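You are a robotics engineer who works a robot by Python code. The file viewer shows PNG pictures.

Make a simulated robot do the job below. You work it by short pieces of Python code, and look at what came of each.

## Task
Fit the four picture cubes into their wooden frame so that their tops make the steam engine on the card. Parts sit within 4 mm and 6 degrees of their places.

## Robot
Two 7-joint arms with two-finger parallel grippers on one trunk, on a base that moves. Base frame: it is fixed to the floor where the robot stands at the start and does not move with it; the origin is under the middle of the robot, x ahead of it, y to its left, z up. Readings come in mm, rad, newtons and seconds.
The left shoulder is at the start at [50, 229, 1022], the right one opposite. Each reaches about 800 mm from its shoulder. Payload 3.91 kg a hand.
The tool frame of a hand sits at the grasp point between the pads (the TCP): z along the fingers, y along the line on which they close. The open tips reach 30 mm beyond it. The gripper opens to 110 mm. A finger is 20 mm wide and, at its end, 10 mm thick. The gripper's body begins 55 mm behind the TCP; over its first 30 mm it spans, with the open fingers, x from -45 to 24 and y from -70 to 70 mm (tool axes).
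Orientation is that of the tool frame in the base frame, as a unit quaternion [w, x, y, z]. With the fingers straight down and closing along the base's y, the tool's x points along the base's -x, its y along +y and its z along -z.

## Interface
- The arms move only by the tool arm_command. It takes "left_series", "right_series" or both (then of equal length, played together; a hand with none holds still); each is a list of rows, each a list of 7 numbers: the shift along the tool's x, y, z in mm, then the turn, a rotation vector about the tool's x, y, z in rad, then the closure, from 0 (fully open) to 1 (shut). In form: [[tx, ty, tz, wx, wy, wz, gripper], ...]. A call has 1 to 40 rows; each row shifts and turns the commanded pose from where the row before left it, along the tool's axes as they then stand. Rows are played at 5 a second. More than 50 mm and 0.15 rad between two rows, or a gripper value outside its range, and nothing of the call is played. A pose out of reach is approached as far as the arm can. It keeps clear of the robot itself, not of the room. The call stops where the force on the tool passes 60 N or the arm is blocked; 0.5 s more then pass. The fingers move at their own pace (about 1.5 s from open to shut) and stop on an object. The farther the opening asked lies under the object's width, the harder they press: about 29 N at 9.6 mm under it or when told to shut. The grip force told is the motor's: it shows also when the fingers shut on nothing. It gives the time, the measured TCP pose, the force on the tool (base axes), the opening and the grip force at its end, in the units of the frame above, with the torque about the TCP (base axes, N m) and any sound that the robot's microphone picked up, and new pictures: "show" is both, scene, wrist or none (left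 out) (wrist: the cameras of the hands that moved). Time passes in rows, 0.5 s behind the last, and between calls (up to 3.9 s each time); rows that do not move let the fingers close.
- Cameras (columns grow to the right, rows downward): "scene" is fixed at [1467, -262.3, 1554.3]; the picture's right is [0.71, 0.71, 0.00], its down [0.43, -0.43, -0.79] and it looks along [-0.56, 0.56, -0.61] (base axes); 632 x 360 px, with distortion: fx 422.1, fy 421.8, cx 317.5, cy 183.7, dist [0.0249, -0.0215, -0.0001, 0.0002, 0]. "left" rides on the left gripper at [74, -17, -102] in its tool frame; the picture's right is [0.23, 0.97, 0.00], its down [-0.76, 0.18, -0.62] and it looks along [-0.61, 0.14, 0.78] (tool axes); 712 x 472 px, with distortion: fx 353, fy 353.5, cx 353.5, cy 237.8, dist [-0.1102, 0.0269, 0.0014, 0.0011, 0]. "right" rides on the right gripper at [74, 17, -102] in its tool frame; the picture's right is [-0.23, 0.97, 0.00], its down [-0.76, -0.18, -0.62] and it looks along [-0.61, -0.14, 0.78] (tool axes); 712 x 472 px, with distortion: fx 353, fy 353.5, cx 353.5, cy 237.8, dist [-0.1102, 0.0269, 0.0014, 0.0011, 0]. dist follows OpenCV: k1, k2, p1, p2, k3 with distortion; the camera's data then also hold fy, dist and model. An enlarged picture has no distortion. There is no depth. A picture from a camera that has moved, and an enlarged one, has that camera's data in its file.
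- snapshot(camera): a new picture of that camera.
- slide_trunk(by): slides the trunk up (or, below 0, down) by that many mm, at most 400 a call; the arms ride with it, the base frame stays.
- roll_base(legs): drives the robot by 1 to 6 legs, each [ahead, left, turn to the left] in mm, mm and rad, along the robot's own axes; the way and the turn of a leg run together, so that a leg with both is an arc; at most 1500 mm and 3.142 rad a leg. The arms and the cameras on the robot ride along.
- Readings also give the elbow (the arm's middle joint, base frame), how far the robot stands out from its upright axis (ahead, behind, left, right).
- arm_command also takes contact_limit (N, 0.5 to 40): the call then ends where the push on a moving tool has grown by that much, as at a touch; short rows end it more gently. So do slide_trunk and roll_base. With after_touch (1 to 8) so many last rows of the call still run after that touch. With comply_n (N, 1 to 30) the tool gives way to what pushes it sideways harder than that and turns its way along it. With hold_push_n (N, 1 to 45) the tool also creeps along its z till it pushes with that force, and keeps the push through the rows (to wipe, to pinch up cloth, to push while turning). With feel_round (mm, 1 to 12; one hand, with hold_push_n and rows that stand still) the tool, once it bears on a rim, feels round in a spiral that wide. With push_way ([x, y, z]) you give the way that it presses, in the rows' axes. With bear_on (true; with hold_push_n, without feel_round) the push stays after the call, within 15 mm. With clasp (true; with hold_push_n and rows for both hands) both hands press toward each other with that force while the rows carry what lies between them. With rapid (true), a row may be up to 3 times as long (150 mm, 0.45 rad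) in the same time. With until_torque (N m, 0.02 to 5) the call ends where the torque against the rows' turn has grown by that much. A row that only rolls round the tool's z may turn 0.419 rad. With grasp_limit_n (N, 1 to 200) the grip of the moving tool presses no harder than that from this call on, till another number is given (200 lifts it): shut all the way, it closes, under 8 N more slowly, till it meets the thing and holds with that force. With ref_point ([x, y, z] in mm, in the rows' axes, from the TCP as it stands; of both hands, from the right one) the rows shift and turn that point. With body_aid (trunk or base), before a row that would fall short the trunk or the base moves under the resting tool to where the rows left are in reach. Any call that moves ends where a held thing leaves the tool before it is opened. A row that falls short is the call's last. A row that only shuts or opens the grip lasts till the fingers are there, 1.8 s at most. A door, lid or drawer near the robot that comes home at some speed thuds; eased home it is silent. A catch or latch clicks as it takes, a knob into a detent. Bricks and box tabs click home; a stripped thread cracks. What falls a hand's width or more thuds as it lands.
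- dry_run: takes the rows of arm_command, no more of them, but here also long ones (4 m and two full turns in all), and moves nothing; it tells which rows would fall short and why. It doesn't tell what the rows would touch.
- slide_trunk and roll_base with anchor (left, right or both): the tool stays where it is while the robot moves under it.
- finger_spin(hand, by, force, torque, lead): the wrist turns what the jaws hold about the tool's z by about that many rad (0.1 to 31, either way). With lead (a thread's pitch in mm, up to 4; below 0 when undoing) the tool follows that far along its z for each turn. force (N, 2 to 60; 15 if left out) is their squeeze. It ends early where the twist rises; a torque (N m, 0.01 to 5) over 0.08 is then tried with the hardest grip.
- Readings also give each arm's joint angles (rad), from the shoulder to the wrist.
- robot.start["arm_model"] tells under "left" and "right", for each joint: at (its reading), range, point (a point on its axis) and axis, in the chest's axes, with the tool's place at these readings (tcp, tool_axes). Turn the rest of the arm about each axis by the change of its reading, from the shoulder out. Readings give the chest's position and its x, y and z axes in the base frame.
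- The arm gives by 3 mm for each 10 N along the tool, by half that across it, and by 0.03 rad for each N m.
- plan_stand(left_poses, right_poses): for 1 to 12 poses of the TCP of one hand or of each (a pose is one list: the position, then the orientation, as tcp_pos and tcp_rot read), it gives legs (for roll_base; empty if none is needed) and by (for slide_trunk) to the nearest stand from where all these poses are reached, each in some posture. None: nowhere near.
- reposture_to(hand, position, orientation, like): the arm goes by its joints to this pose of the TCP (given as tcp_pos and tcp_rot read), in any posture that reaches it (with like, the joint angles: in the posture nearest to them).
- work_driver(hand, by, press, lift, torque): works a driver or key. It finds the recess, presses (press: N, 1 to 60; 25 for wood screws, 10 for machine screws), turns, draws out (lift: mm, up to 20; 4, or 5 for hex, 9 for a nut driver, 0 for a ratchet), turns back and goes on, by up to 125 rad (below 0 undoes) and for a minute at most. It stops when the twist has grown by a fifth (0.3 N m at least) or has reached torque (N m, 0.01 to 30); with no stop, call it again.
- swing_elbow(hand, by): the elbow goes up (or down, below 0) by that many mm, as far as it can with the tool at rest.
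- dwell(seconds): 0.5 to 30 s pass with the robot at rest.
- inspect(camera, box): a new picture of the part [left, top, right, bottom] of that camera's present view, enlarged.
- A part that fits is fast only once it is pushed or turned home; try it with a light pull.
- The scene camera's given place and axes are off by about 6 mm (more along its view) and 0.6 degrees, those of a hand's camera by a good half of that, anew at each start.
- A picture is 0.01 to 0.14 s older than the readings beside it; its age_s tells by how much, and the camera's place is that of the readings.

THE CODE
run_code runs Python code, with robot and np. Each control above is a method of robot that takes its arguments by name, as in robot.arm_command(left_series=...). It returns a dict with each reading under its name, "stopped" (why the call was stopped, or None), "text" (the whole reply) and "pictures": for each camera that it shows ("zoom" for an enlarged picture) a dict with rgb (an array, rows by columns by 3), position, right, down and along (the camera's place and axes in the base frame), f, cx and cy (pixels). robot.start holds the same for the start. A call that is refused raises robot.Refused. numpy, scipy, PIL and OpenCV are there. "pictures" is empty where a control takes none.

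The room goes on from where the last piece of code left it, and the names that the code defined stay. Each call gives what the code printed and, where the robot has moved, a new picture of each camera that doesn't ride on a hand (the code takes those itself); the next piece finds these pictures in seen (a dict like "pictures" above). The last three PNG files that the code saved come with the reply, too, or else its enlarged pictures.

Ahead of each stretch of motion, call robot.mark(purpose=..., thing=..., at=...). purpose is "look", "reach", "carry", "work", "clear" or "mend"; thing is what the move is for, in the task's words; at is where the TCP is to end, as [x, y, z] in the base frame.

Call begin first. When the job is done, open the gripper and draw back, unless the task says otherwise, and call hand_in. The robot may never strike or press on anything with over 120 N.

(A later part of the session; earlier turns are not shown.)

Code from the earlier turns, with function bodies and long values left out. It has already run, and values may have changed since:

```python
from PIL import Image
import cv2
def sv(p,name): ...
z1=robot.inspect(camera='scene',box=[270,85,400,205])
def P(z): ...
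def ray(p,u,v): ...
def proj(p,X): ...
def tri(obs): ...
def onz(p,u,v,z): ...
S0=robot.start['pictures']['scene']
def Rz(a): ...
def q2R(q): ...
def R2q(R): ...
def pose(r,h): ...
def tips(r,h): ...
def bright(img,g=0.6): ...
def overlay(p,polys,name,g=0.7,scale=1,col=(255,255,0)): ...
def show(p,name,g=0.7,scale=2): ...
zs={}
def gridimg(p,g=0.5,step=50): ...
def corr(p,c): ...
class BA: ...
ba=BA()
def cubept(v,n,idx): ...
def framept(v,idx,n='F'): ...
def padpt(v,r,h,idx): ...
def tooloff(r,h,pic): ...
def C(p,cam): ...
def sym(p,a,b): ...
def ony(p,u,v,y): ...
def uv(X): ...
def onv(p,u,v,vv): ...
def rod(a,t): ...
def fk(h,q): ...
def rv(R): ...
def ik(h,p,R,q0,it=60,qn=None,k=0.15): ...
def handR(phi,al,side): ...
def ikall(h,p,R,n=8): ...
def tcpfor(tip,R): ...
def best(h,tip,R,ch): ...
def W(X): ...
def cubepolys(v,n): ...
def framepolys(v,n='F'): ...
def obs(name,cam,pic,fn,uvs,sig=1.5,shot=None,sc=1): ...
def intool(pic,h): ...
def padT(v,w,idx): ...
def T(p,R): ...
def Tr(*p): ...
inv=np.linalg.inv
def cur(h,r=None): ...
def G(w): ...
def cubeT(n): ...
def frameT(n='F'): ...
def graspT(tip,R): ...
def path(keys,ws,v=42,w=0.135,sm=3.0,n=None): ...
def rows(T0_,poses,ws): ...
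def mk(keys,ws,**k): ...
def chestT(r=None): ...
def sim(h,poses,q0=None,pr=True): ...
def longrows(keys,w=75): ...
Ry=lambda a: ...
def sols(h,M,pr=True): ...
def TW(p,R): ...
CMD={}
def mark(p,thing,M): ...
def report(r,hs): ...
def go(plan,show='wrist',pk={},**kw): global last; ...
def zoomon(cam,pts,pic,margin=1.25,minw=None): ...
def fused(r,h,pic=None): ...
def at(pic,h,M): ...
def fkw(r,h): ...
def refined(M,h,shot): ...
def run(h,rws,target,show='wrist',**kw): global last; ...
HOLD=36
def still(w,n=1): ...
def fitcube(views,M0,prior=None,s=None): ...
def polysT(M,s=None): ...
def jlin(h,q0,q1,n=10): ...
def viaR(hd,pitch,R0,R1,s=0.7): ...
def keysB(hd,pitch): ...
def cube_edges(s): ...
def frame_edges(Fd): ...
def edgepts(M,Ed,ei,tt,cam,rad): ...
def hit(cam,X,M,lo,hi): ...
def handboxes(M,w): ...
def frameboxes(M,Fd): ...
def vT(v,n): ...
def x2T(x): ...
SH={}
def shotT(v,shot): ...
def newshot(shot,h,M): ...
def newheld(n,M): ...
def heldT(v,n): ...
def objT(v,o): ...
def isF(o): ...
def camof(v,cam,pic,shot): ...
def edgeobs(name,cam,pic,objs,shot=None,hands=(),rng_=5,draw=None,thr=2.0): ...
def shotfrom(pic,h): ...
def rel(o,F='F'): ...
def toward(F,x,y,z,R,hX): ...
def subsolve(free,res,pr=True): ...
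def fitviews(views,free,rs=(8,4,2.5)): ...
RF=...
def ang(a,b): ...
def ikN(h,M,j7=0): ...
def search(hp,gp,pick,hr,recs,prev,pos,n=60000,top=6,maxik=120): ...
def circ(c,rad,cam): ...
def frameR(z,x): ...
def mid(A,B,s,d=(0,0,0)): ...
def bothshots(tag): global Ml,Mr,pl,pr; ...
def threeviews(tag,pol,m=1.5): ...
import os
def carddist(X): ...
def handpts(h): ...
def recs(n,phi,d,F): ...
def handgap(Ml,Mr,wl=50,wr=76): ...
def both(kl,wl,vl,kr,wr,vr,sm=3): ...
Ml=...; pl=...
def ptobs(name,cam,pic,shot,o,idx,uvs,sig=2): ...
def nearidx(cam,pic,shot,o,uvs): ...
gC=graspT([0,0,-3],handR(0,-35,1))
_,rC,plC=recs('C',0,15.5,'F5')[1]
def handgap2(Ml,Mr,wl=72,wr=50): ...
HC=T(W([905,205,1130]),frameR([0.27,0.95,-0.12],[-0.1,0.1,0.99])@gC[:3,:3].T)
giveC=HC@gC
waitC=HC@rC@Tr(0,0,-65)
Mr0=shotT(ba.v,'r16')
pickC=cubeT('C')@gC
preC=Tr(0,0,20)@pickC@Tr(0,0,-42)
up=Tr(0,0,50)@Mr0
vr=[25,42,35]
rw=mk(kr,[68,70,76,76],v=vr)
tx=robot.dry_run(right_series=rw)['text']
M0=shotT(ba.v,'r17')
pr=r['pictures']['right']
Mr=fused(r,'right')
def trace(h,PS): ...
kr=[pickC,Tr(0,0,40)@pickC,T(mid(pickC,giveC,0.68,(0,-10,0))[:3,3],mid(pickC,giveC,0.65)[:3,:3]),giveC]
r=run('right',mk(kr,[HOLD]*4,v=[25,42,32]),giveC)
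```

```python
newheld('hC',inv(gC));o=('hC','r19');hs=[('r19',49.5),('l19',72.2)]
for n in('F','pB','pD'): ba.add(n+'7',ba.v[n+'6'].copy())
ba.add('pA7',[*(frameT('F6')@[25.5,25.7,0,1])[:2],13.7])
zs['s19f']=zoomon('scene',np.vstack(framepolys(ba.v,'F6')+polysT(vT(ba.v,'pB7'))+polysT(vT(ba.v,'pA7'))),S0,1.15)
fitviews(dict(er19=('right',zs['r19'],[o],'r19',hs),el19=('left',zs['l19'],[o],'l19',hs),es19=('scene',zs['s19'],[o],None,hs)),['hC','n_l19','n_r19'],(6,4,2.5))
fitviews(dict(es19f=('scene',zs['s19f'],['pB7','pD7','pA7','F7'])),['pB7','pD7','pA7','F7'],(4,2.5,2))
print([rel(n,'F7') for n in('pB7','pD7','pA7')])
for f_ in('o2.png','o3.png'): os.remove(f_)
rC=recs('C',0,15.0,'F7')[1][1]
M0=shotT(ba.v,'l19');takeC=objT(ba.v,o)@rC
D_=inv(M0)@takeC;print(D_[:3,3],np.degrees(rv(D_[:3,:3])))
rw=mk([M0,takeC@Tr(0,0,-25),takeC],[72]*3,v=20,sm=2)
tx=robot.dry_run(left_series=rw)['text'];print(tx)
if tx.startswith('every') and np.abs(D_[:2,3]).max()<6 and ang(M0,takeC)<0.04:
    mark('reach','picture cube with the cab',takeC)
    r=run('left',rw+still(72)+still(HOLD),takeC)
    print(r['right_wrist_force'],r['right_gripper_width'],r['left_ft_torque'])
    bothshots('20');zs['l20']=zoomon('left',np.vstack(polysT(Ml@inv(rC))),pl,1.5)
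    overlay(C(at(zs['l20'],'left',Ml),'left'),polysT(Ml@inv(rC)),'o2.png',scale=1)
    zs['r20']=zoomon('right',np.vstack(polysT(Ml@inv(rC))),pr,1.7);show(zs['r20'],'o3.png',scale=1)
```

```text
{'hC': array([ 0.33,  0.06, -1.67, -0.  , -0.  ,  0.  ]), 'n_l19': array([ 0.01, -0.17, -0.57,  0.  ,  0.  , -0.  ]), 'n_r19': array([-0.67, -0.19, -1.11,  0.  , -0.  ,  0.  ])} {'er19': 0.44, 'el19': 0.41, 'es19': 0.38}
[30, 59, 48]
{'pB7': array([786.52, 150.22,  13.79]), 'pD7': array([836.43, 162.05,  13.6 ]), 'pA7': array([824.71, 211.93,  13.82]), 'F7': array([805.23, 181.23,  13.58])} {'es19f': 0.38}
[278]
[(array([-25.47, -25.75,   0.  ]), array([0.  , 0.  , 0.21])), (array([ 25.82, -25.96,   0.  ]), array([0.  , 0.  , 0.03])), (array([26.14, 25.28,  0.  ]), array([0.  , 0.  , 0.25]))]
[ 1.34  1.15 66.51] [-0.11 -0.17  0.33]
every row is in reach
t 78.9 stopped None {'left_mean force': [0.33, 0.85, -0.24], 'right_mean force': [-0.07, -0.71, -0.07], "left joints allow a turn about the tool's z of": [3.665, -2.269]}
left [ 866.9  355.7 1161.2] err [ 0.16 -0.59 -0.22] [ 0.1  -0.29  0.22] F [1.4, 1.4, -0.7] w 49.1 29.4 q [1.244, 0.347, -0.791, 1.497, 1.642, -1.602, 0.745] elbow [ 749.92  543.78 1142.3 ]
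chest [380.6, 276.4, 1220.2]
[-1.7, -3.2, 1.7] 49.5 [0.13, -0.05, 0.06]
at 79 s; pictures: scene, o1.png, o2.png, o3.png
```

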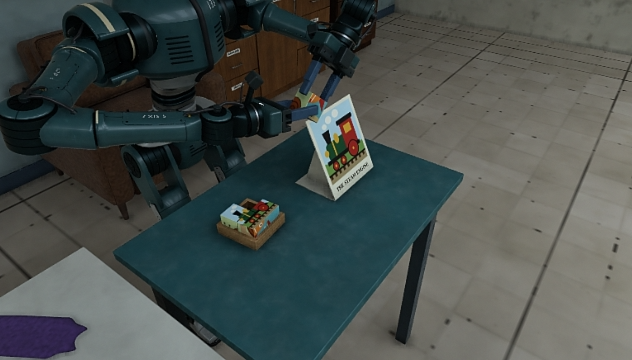

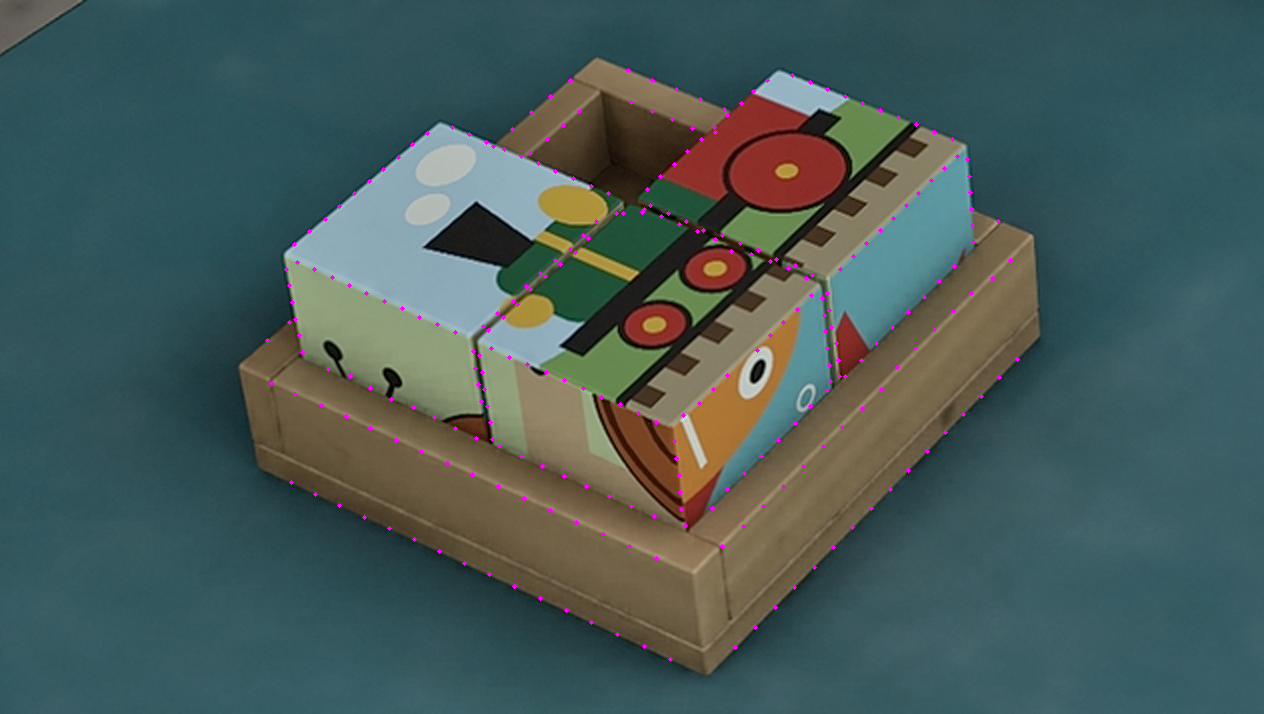

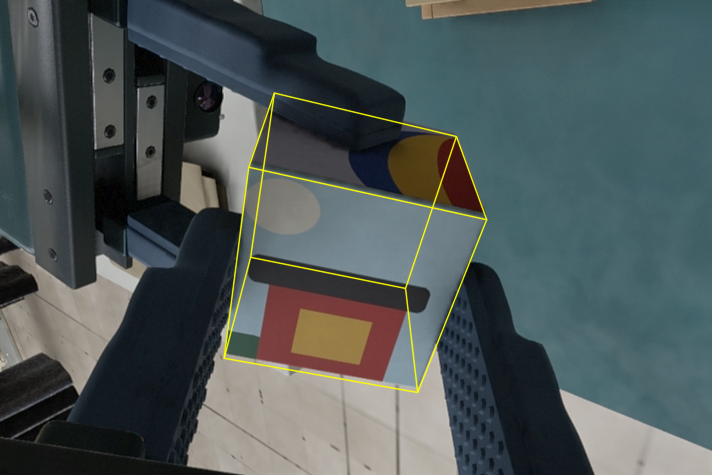

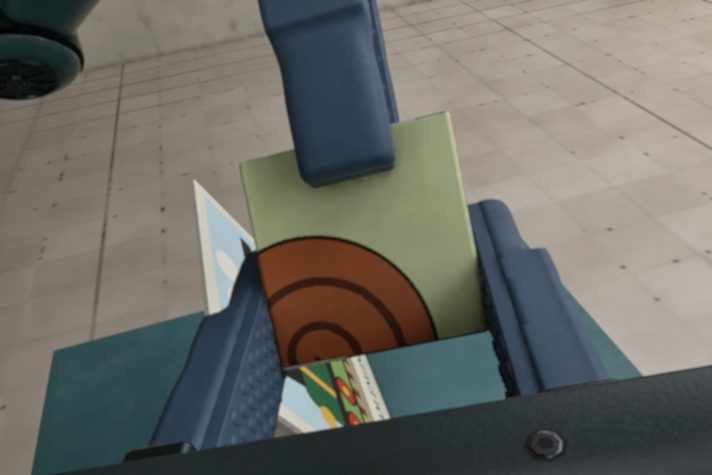

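```python
newheld('hC2',inv(rC));o=('hC2','l20');hs=[('l20',49),('r20',49.5)]
fitviews(dict(el20=('left',zs['l20'],[o],'l20',hs)),['hC2'],(4,2.5,2));os.remove('o1.png')
hC=heldT(ba.v,'hC2')
Ml0=takeC;Mr0=shotT(ba.v,'r19')
ovC=toward('F7',-31.5,31.5,37,RF['C'],hC)
restR=T(W([835,-135,1090]),Mr0[:3,:3])
kr=[Mr0,Mr0@Tr(0,0,-70),restR,restR@Tr(0,0,-3)];vr=[30,42,0.6]
kl=[Ml0,Ml0@Tr(0,0,-1),mid(Ml0,ovC,0.5,(0,-15,20)),Tr(0,0,45)@ovC,ovC];vl=[0.3,36,36,18]
n=max(len(path(kr,[0]*4,v=vr)[0]),len(path(kl,[0]*5,v=vl)[0]))
PR,wr=path(kr,[76,80,110,110],v=vr,n=n);PL,wl=path(kl,[HOLD]*5,v=vl,n=n)
qr=sim('right',PR);ql=sim('left',PL)
gaps=[int(handgap2(a_,b_,50,90)) for a_,b_ in zip(PL,PR)];print(gaps)
a=dict(left_series=rows(Ml0,PL,wl),right_series=rows(Mr0,PR,wr))
tx=robot.dry_run(**a)['text'];print(tx)
if tx.startswith('every') and min(gaps[4:])>50:
    mark('clear','picture cube with the cab',restR)
    r=run('right',still(76),Mr0,show=None);print(r['left_gripper_width'])
    if r['right_gripper_width']>66 and r['left_gripper_width']>46:
        mark('carry','picture cube with the cab',toward('F7',-25,25,11,RF['C'],hC))
        last=robot.arm_command(**a,show='wrist');CMD['left']=ovC;CMD['right']=kr[-1];report(last,['left','right'])
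        bothshots('21');Ml=mid(Ml,ovC,0.4);newshot('l21','left',Ml)
        pol=framepolys(ba.v,'F7')[:2]+polysT(Ml@hC)+[polysT(vT(ba.v,n))[0] for n in('pB7','pD7','pA7')]
        threeviews('21',pol,1.2)
```

```text
{'hC2': array([-0.31,  0.76,  0.1 ,  0.  ,  0.  , -0.01])} {'el20': 0.36}
[47]
right 17 q [ 0.63  1.52 -0.92  1.58 -0.07  1.22 -1.96] margin 0.55 err 0.0 card 103 low 227 elbow [ 494.77 -315.2  1200.51]
left 17 q [ 1.35 -0.11 -1.63  1.43  1.35 -1.5   1.65] margin 0.29 err 0.0 card 69 low 170 elbow [ 761.94  397.14 1150.64]
[35, 35, 42, 60, 82, 101, 118, 136, 155, 154, 143, 131, 118, 111, 113, 114, 115]
every row is in reach
t 79.7 stopped None {'left_mean force': [0.84, 0.54, 0.15], 'right_mean force': [-0.63, -0.55, 0.79], "right joints allow a turn about the tool's z of": [5.76, -2.094]}
right [ 864.5  297.2 1129.9] err [ 1.28 -0.05 -0.7 ] [0.19 0.01 0.01] F [0.7, -0.4, 0.7] w 76.5 0.1 q [1.485, 0.925, -1.689, 1.908, 0.01, 0.298, -1.859] elbow [ 668.88 -240.47 1199.7 ]
chest [380.6, 276.4, 1220.2]
49.1
t 83.6 stopped None {"left joints allow a turn about the tool's z of": [4.538, -1.745], "right joints allow a turn about the tool's z of": [4.887, -0.873]}
left [768.1 202.8 936.3] err [ 0.54 -1.81  0.47] [0.03 0.04 0.01] F [-0.2, 1.1, -0.6] w 49.1 29.1 q [1.157, -0.131, -1.436, 1.417, 1.122, -1.684, 1.59] elbow [ 748.75  395.07 1100.4 ]
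right [ 845.3  -23.9 1090.9] err [ 0.13 -0.36  0.54] [ 0.1  -0.   -0.33] F [-0.5, 0.3, -1.1] w 109.7 0.1 q [1.379, 1.529, -1.716, 1.581, -0.014, 1.211, -2.012] elbow [ 495.66 -312.96 1211.4 ]
chest [381.3, 277.6, 1221.1]
at 84 s; pictures: scene, o1.png, o2.png, o3.png
```

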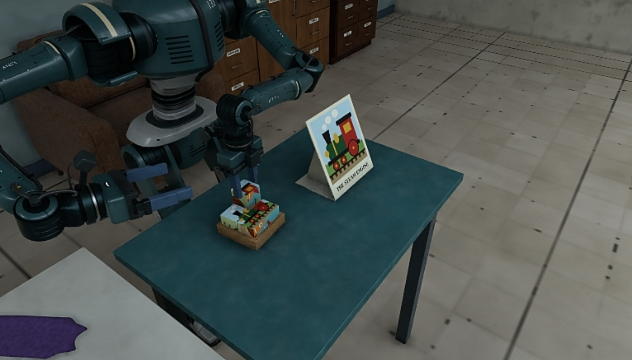

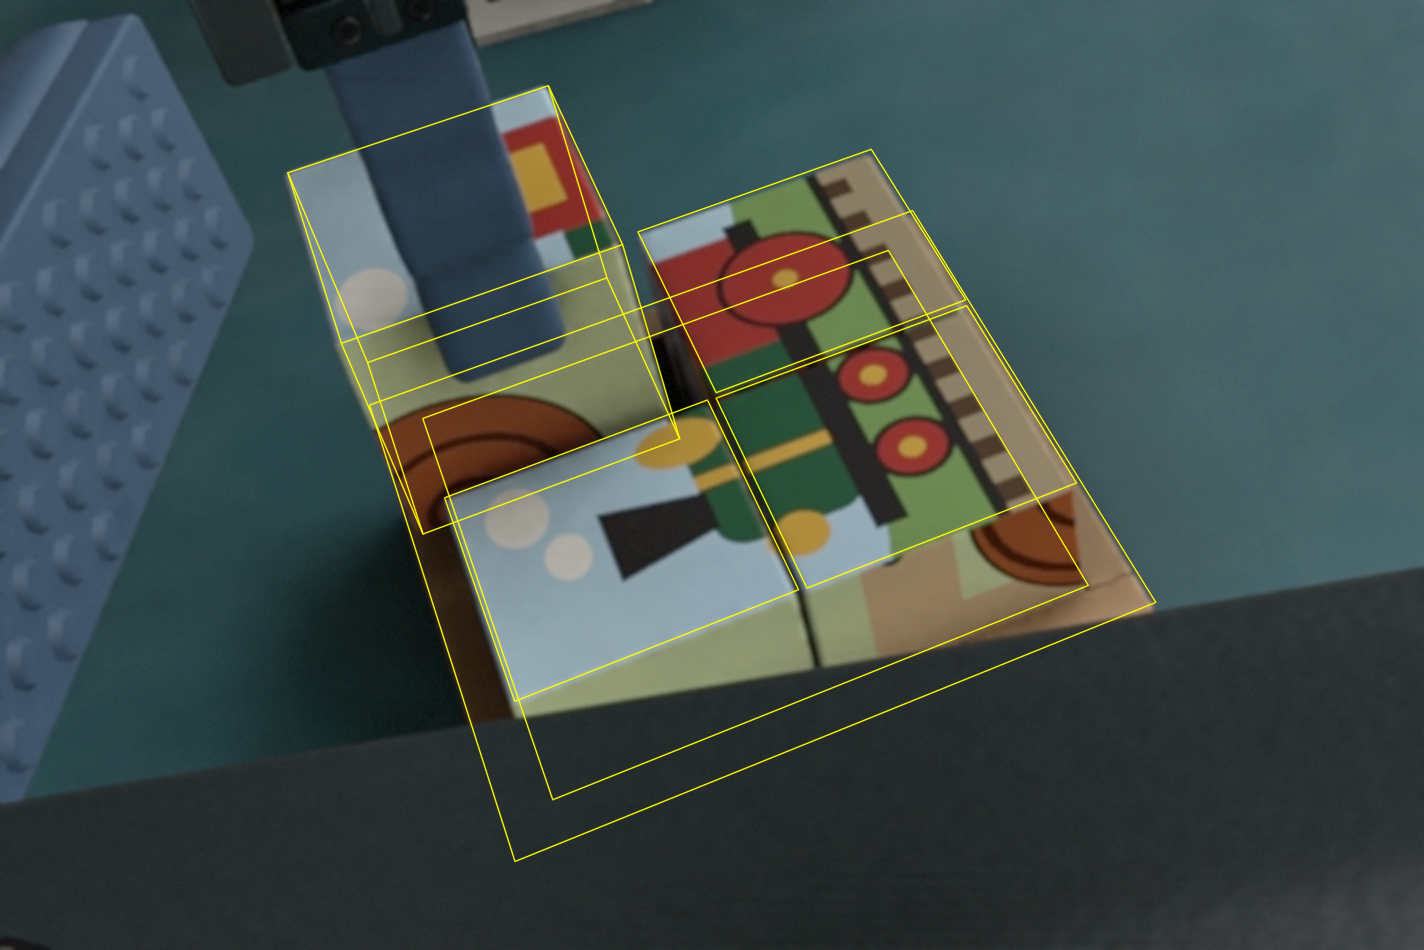

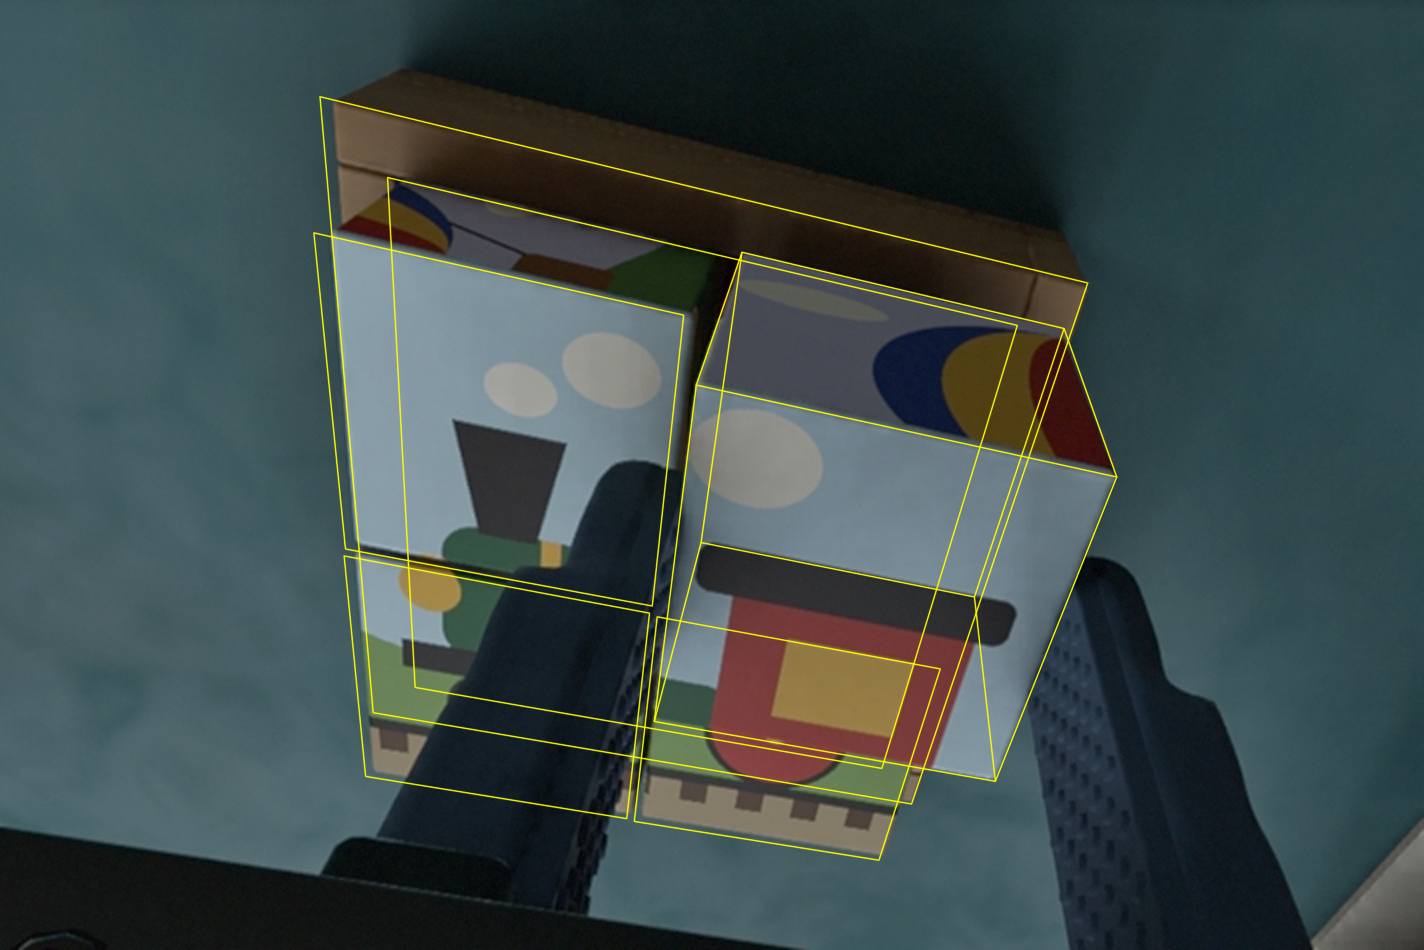

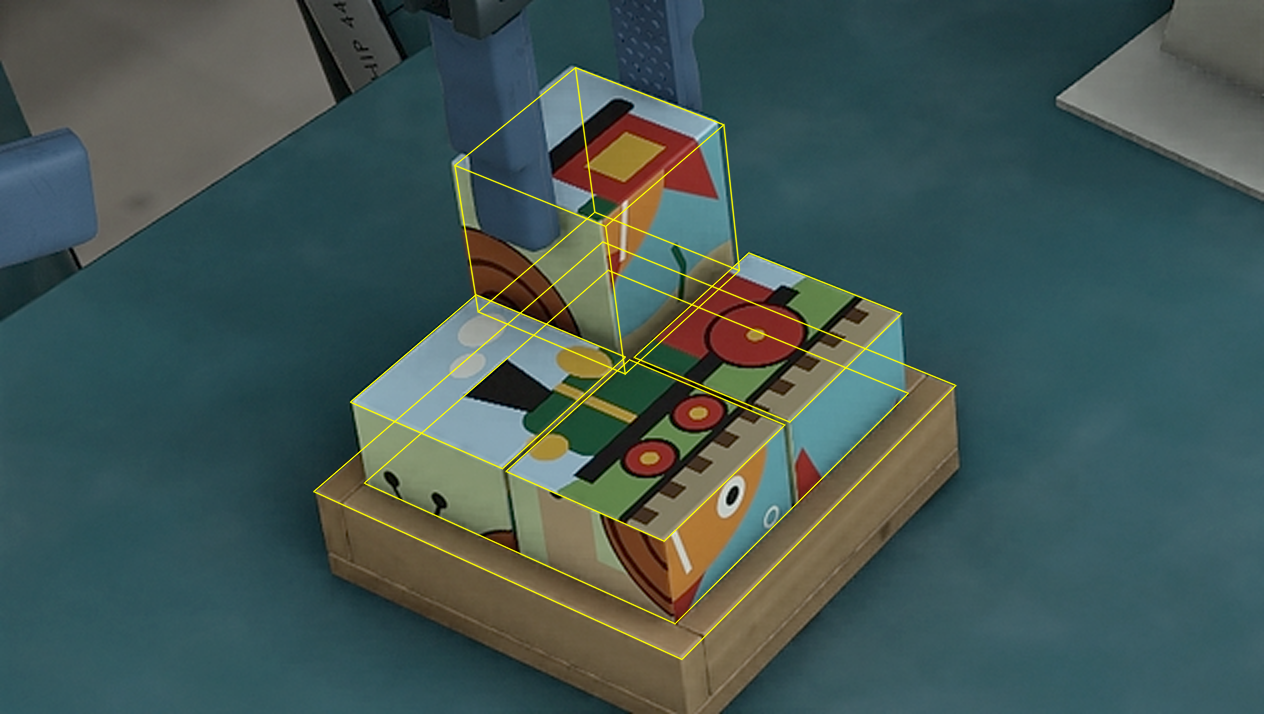

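```python
newheld('hC3',hC);o=('hC3','l21');hs=[('l21',49),('r21',110)];ob=[o,'pB7','pD7','pA7','F7']
ptobs('tmp','left',zs['l21'],'l21','pB7',[(-1,-1,1),(-1,1,1),(1,-1,1)],[(331,233),(697,312),(355,544)])
subsolve(['n_l21'],['tmp']);ba.res.pop('tmp')
vw=dict(el21=('left',zs['l21'],ob,'l21',hs),es21=('scene',zs['s21'],ob,None,hs),er21=('right',zs['r21'],ob,'r21',hs))
fitviews(vw,['hC3','n_l21','n_r21'],(5,4,3,2))
print(rel(o,'F7'))
subsolve(['hC3','n_l21','n_r21','pB7','pD7','pA7','F7'],list(vw)+['es19f']);print([rel(n,'F7') for n in ob[:4]])
Mt=inv(frameT('F7'))@shotT(ba.v,'l21')@Tr(0,0,30);print('tip',Mt[:3,3],'above tops',Mt[2,3]-24.9, 'in hand',heldT(ba.v,'hC3')[:3,3])
os.remove('o2.png');os.remove('o3.png')
```

```text
{'n_l21': array([-1.25,  0.31, -0.23, -0.  , -0.  , -0.  ])} {'tmp': 0.73}
{'hC3': array([ 0.3 ,  0.24,  0.14, -0.  , -0.  ,  0.  ]), 'n_l21': array([-0.84,  0.72, -1.28,  0.  , -0.  , -0.  ]), 'n_r21': array([-0.19, -0.27,  0.38,  0.  ,  0.  , -0.  ])} {'el21': 0.46, 'es21': 0.35, 'er21': 0.56}
[167, 308, 158]
(array([-32.23,  28.89,  38.6 ]), array([ 0.04, -0.21, -0.09]))
{'hC3': array([ 0.33,  0.26,  0.14, -0.  , -0.  ,  0.  ]), 'n_l21': array([-0.78,  0.66, -1.24,  0.  , -0.  , -0.  ]), 'n_r21': array([-0.26, -0.26,  0.4 ,  0.  ,  0.  , -0.  ]), 'pB7': array([786.34, 150.39,  13.66]), 'pD7': array([836.56, 162.03,  13.43]), 'pA7': array([824.63, 211.96,  14.01]), 'F7': array([805.23, 181.22,  13.56])} {'el21': 0.43, 'es21': 0.36, 'er21': 0.53, 'es19f': 0.39}
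[(array([-32.26,  28.93,  38.58]), array([ 0.04, -0.23, -0.1 ])), (array([-25.59, -25.54,   0.  ]), array([0.  , 0.  , 0.09])), (array([ 25.96, -26.  ,   0.  ]), array([ 0.  ,  0.  , -0.13])), (array([26.07, 25.34,  0.  ]), array([0.  , 0.  , 0.45]))]
tip [-31.36  29.16  53.53] above tops 28.62643997466251 in hand [ 1.02 -0.24 44.97]
at 84 s; pictures: o1.png
```

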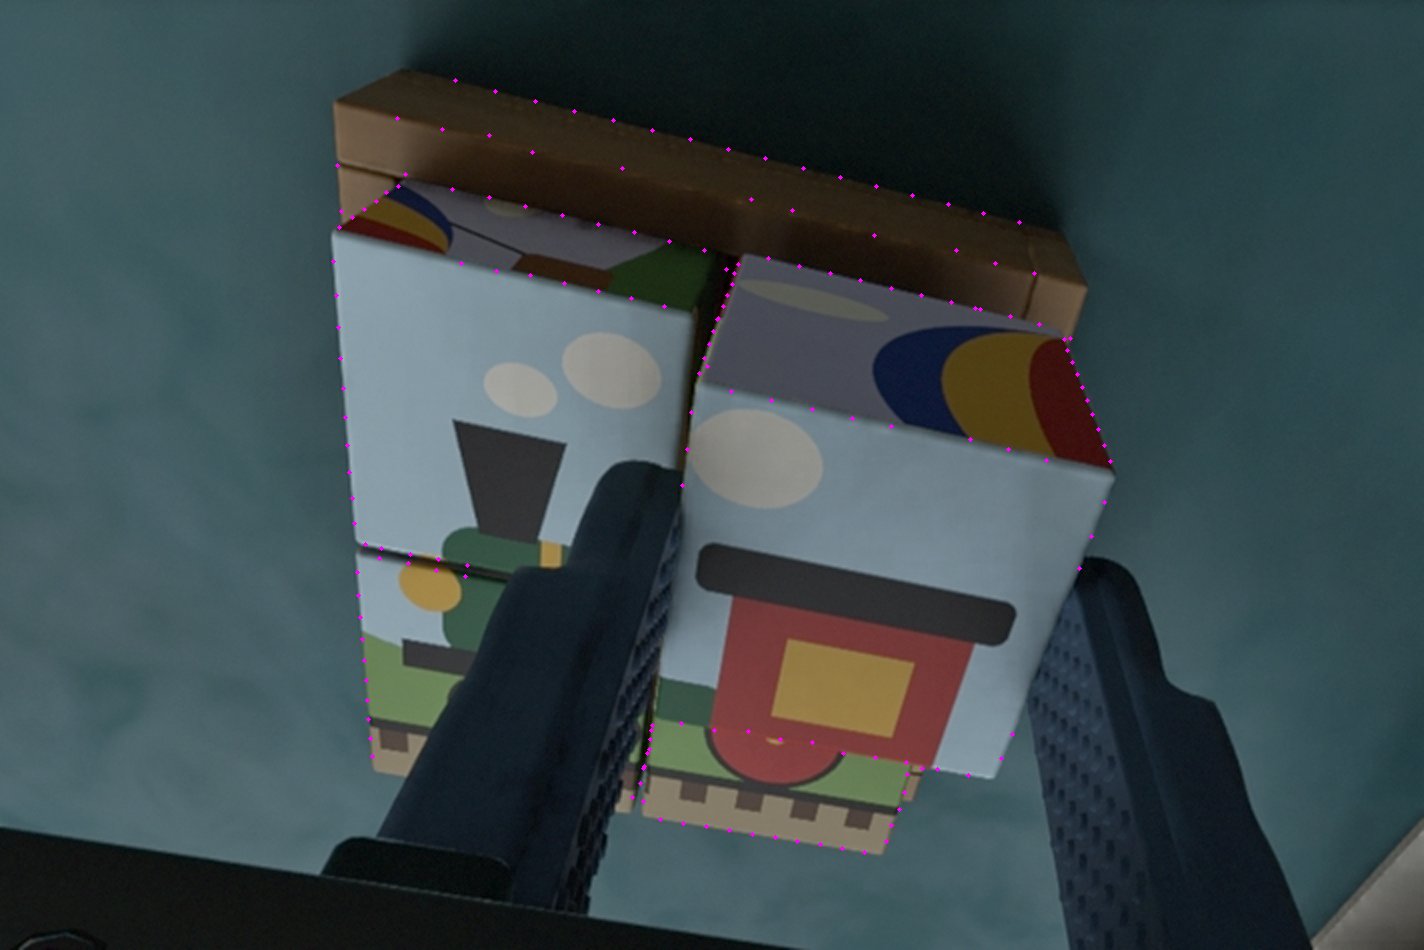

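```python
hC=heldT(ba.v,'hC3');M0=shotT(ba.v,'l21');RC=Rz(np.radians(0.12))@RF['C']
k=[M0]+[toward('F7',*p,RC,hC) for p in[(-24.4,24.6,29),(-24.4,24.6,18),(-24.7,24.9,11)]]
r=run('left',mk(k,[HOLD]*4,v=[4,4,3],sm=1)+still(HOLD,2),k[-1],contact_limit=5)
bothshots('22');newshot('l22','left',mid(Ml,k[-1],0.7) if r['stopped'] is None else Ml);Ml=SH['l22'][1];newshot('r22','right',shotT(ba.v,'r21'));Mr=SH['r22'][1]
pol=framepolys(ba.v,'F7')[:2]+polysT(Ml@hC)+[polysT(vT(ba.v,n))[0] for n in('pB7','pD7','pA7')]
threeviews('22',pol,1.25)
newheld('hC4',hC);o=('hC4','l22');hs=[('l22',49),('r22',110)]
for n in('F','pB','pD','pA'): ba.add(n+'8',ba.v[n+'7'].copy())
ob=[o,'pB8','pD8','pA8','F8']
vw=dict(el22=('left',zs['l22'],ob,'l22',hs),es22=('scene',zs['s22'],ob,None,hs),er22=('right',zs['r22'],ob,'r22',hs))
fitviews(vw,['hC4','n_l22','n_r22']+ob[1:],(5,3,2));print([rel(n,'F8') for n in ob[:4]]);os.remove('o3.png')
```

```text
t 86.1 stopped None {'left_mean force': [-0.06, -0.09, 0.04], 'right_mean force': [-0.19, 0.03, 0.4], "left joints allow a turn about the tool's z of": [4.538, -1.745]}
left [777.8 201.6 908.4] err [ 1.67  1.54 -1.09] [-0.02  0.01 -0.18] F [0.2, 0.3, 0.0] w 49.1 29.7 q [1.121, -0.14, -1.463, 1.339, 1.093, -1.623, 1.536] elbow [ 742.78  387.61 1090.8 ]
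chest [381.3, 277.6, 1221.1]
{'hC4': array([-0.26, -0.3 , -0.25,  0.  , -0.01,  0.01]), 'n_l22': array([ 0.13,  0.71,  0.29,  0.  ,  0.  , -0.  ]), 'n_r22': array([-0.12, -0.01,  0.18,  0.  ,  0.  , -0.  ]), 'pB8': array([787.11, 150.53,  13.43]), 'pD8': array([837.58, 162.12,  13.11]), 'pA8': array([825.72, 212.14,  13.69]), 'F8': array([806.04, 181.36,  13.34])} {'el22': 0.48, 'es22': 0.42, 'er22': 0.49}
[161, 272, 125]
[(array([-24.36,  25.64,  10.57]), array([ 0.3 , -0.36,  0.54])), (array([-25.53, -25.63,   0.  ]), array([0.  , 0.  , 0.09])), (array([ 26.25, -26.  ,   0.  ]), array([ 0.  ,  0.  , -0.24])), (array([26.25, 25.4 ,  0.  ]), array([0.  , 0.  , 0.35]))]
at 86 s; pictures: scene, o1.png, o2.png
```

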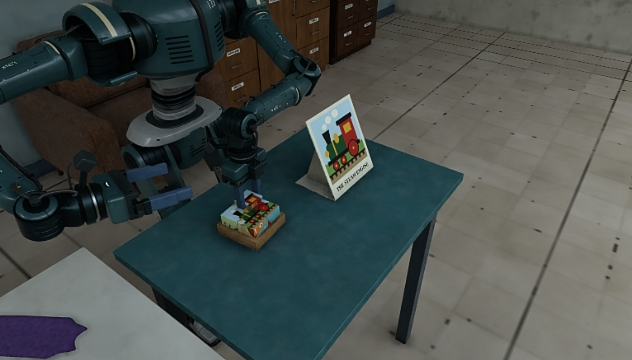

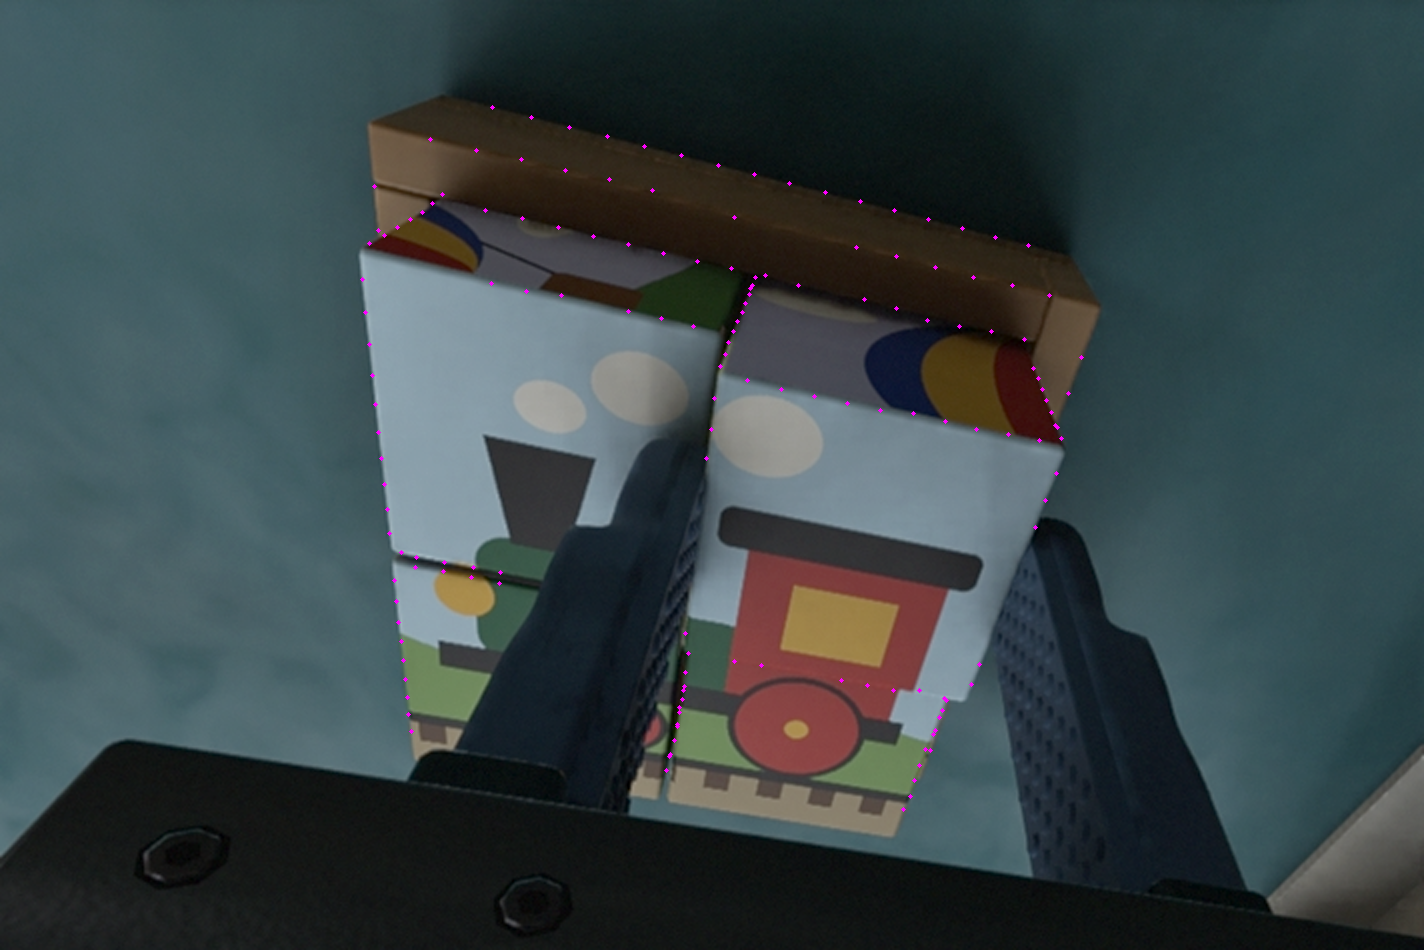

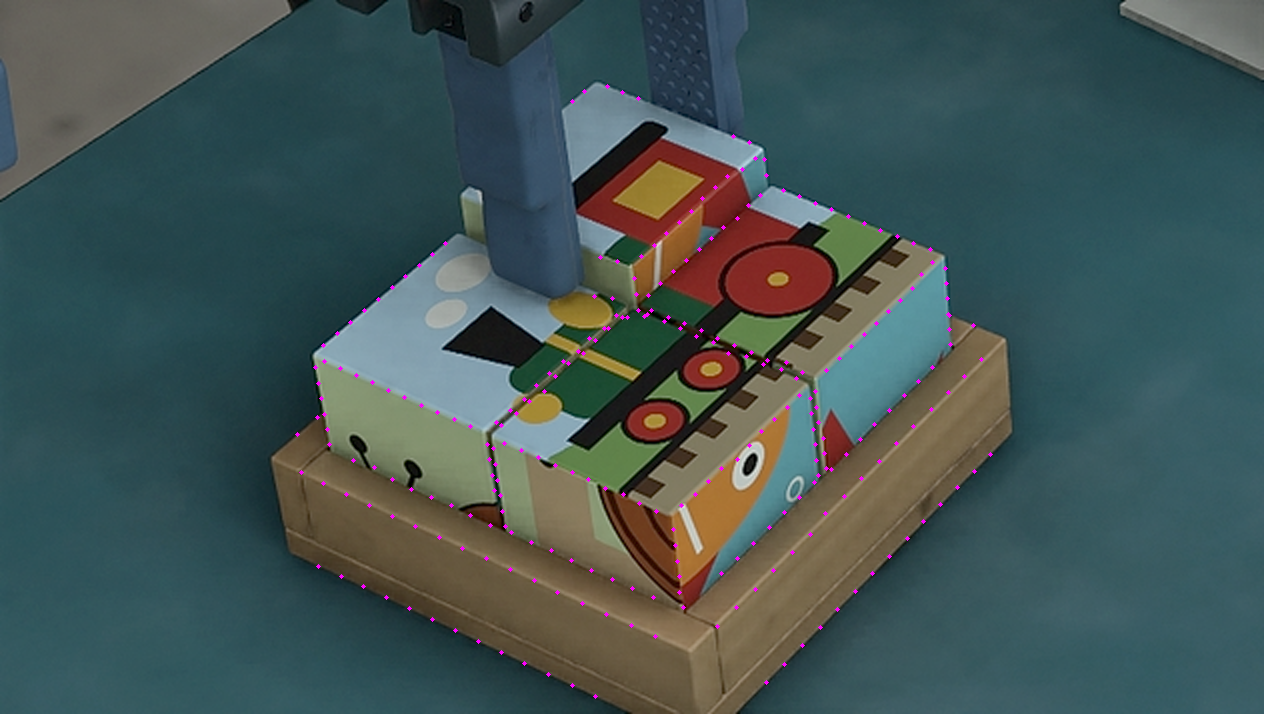

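```python
M0=shotT(ba.v,'l22')
endL=Tr(*W([0,45,150]))@M0
mark('clear','picture cube with the cab',endL)
r=run('left',still(47)+still(62),M0)
bothshots('23');newshot('l23','left',M0);Ml=M0;newshot('r23','right',shotT(ba.v,'r22'));Mr=SH['r23'][1]
threeviews('23',pol,1.25)
for n in('F','pB','pD','pA'): ba.add(n+'9',ba.v[n+'8'].copy())
ba.add('pC9',[*(frameT('F8')@[-24.6,25.4,0,1])[:2],13.6]);hs=[('l23',62),('r23',110)]
ob=['pC9','pB9','pD9','pA9','F9']
vw=dict(el23=('left',zs['l23'],ob,'l23',hs),es23=('scene',zs['s23'],ob,None,hs),er23=('right',zs['r23'],ob,'r23',hs))
fitviews(vw,['n_l23','n_r23']+ob,(5,3,2));print([rel(n,'F9') for n in ob[:4]]);os.remove('o3.png')
```

```text
t 86.9 stopped None {'left_mean force': [-0.25, -0.12, -0.11], 'right_mean force': [0.16, 0.21, -0.08], "left joints allow a turn about the tool's z of": [4.538, -1.745]}
left [777.8 201.6 908.1] err [ 0.86  0.76 -1.19] [ 0.01  0.   -0.12] F [-0.1, 1.2, -0.6] w 62.6 0.1 q [1.119, -0.14, -1.463, 1.339, 1.091, -1.623, 1.536] elbow [ 742.78  387.61 1090.8 ]
chest [381.2, 277.6, 1221.1]
{'n_l23': array([0.04, 0.14, 0.08, 0.  , 0.  , 0.  ]), 'n_r23': array([-0.11, -0.02,  0.35,  0.  ,  0.  , -0.  ]), 'pC9': array([776.53, 200.56,  13.47]), 'pB9': array([787.13, 150.57,  13.44]), 'pD9': array([837.59, 162.15,  13.11]), 'pA9': array([825.09, 212.13,  13.45]), 'F9': array([806.07, 181.34,  13.41])} {'el23': 0.5, 'es23': 0.42, 'er23': 0.5}
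[196, 275, 128]
[(array([-24.27,  25.54,   0.  ]), array([0.  , 0.  , 0.07])), (array([-25.56, -25.54,   0.  ]), array([0.  , 0.  , 0.04])), (array([ 26.21, -25.98,   0.  ]), array([ 0. ,  0. , -0.3])), (array([25.64, 25.54,  0.  ]), array([0.  , 0.  , 0.05]))]
at 87 s; pictures: scene, o1.png, o2.png
```

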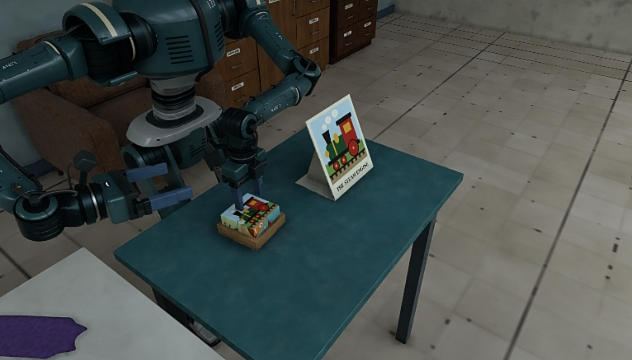

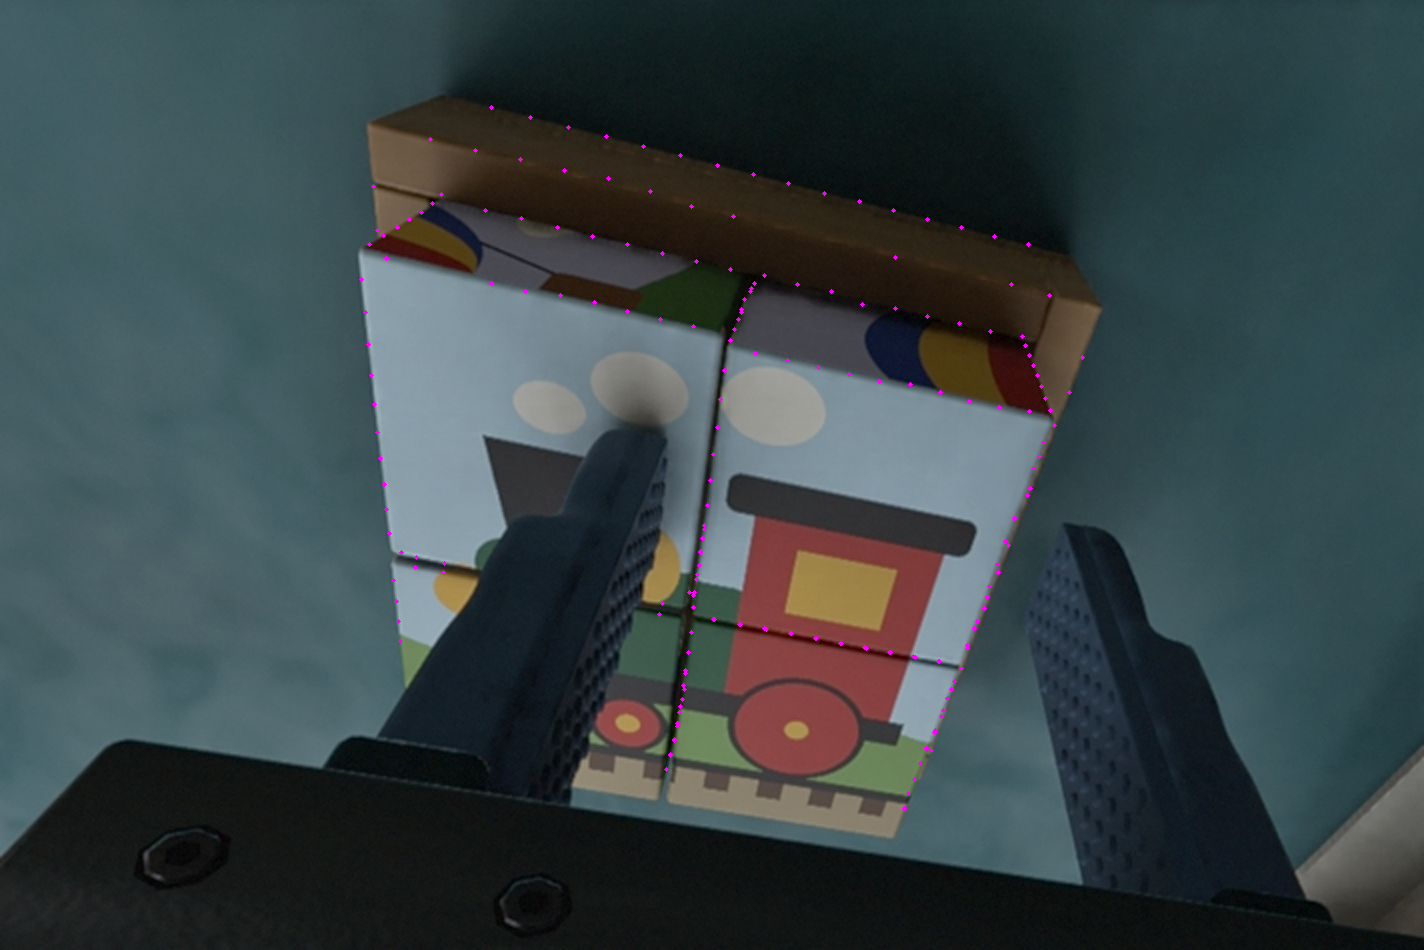

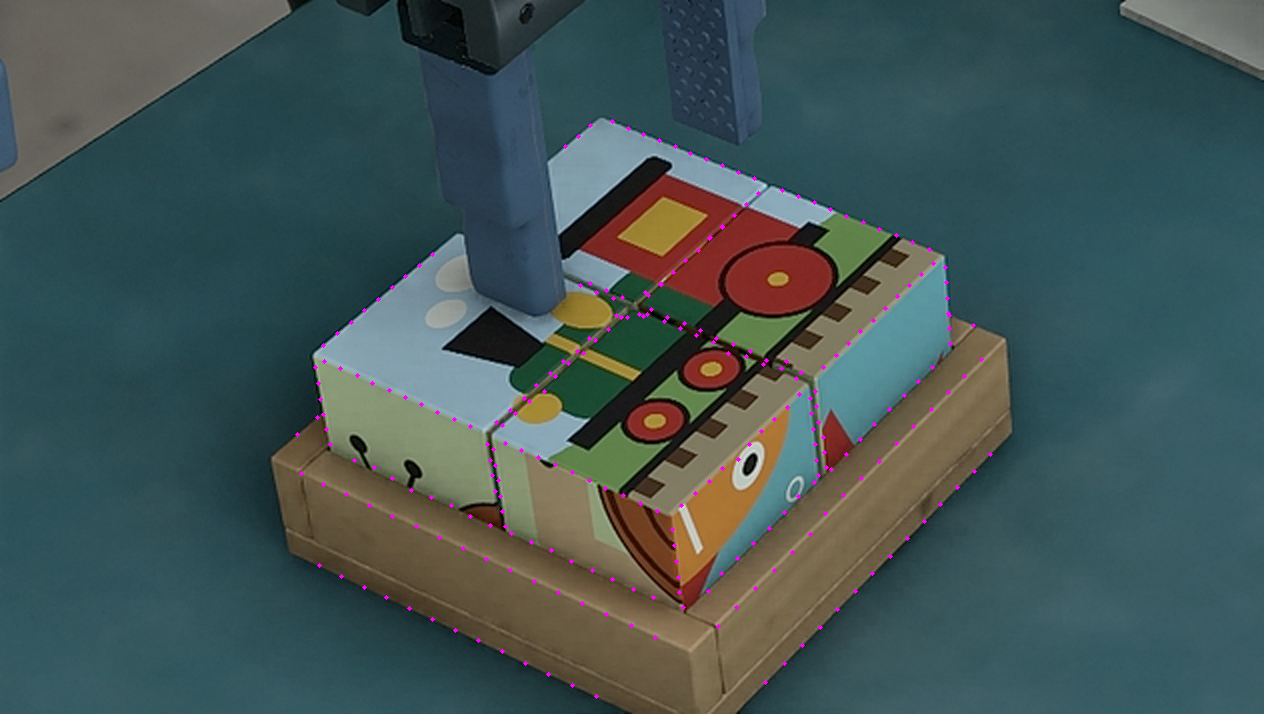

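```python
endL=Tr(*W([-30,35,160]))@M0
k=[M0,Tr(0,0,45)@M0,endL];rw=mk(k,[62,70,110],v=[25,40]);sim('left',path(k,[0]*3)[0])
tx=robot.dry_run(left_series=rw)['text'];print(tx)
if tx.startswith('every'):
    mark('clear','picture cube with the cab',endL)
    r=run('left',rw,endL)
zf=zoomon('scene',np.vstack(framepolys(ba.v,'F9')+polysT(vT(ba.v,'pC9'))),S0,1.15);show(zf,'o1.png')
def rect(p,q):
    Hm=cv2.getPerspectiveTransform(np.float32(q),np.float32([[0,0],[450,0],[450,450],[0,450]]));return cv2.warpPerspective(bright(P(p)['rgb'],0.7),Hm,(450,450))
Fm=frameT('F9');q=proj(C(zf,'scene'),[(Fm@[x,y,24.9,1])[:3] for x,y in[(-51,-51),(-51,51),(51,51),(51,-51)]])
zk=robot.inspect(camera='scene',box=[270,85,400,205])
Image.fromarray(np.hstack([rect(zf,q),rect(zk,[(239,113),(357,41),(411,209),(310,297)])])).save('o2.png')
a_=cv2.cvtColor(P(zk)['rgb'],cv2.COLOR_RGB2GRAY)[20:350,190:440].astype(np.float32);b_=cv2.cvtColor(P(z1)['rgb'],cv2.COLOR_RGB2GRAY)[20:350,190:440].astype(np.float32)
print('card shift px',cv2.phaseCorrelate(a_,b_),'frame moved',ba.v['F9']-ba.v['F'])
```

```text
left 8 q [ 1.63 -0.01 -1.51  1.65  1.63 -1.62  1.76] margin 0.26 err 0.0 card 44 low 149 elbow [ 773.88  428.84 1241.88]
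every row is in reach
t 89.1 stopped None {"left joints allow a turn about the tool's z of": [4.712, -1.222]}
left [ 741.6  232.3 1068.1] err [-0.87  0.85 -1.19] [-0.08 -0.24 -0.12] F [-0.6, -0.5, -0.4] w 110.2 0.0 q [1.527, -0.017, -1.424, 1.656, 1.531, -1.719, 1.765] elbow [ 774.15  425.81 1212.5 ]
chest [381.0, 276.8, 1224.3]
card shift px ((0.00789787704204059, -0.02038786529845993), 0.9423393167389764) frame moved [ 2.2  -0.5  -0.69]
at 89 s; pictures: scene, o1.png, o2.png
```

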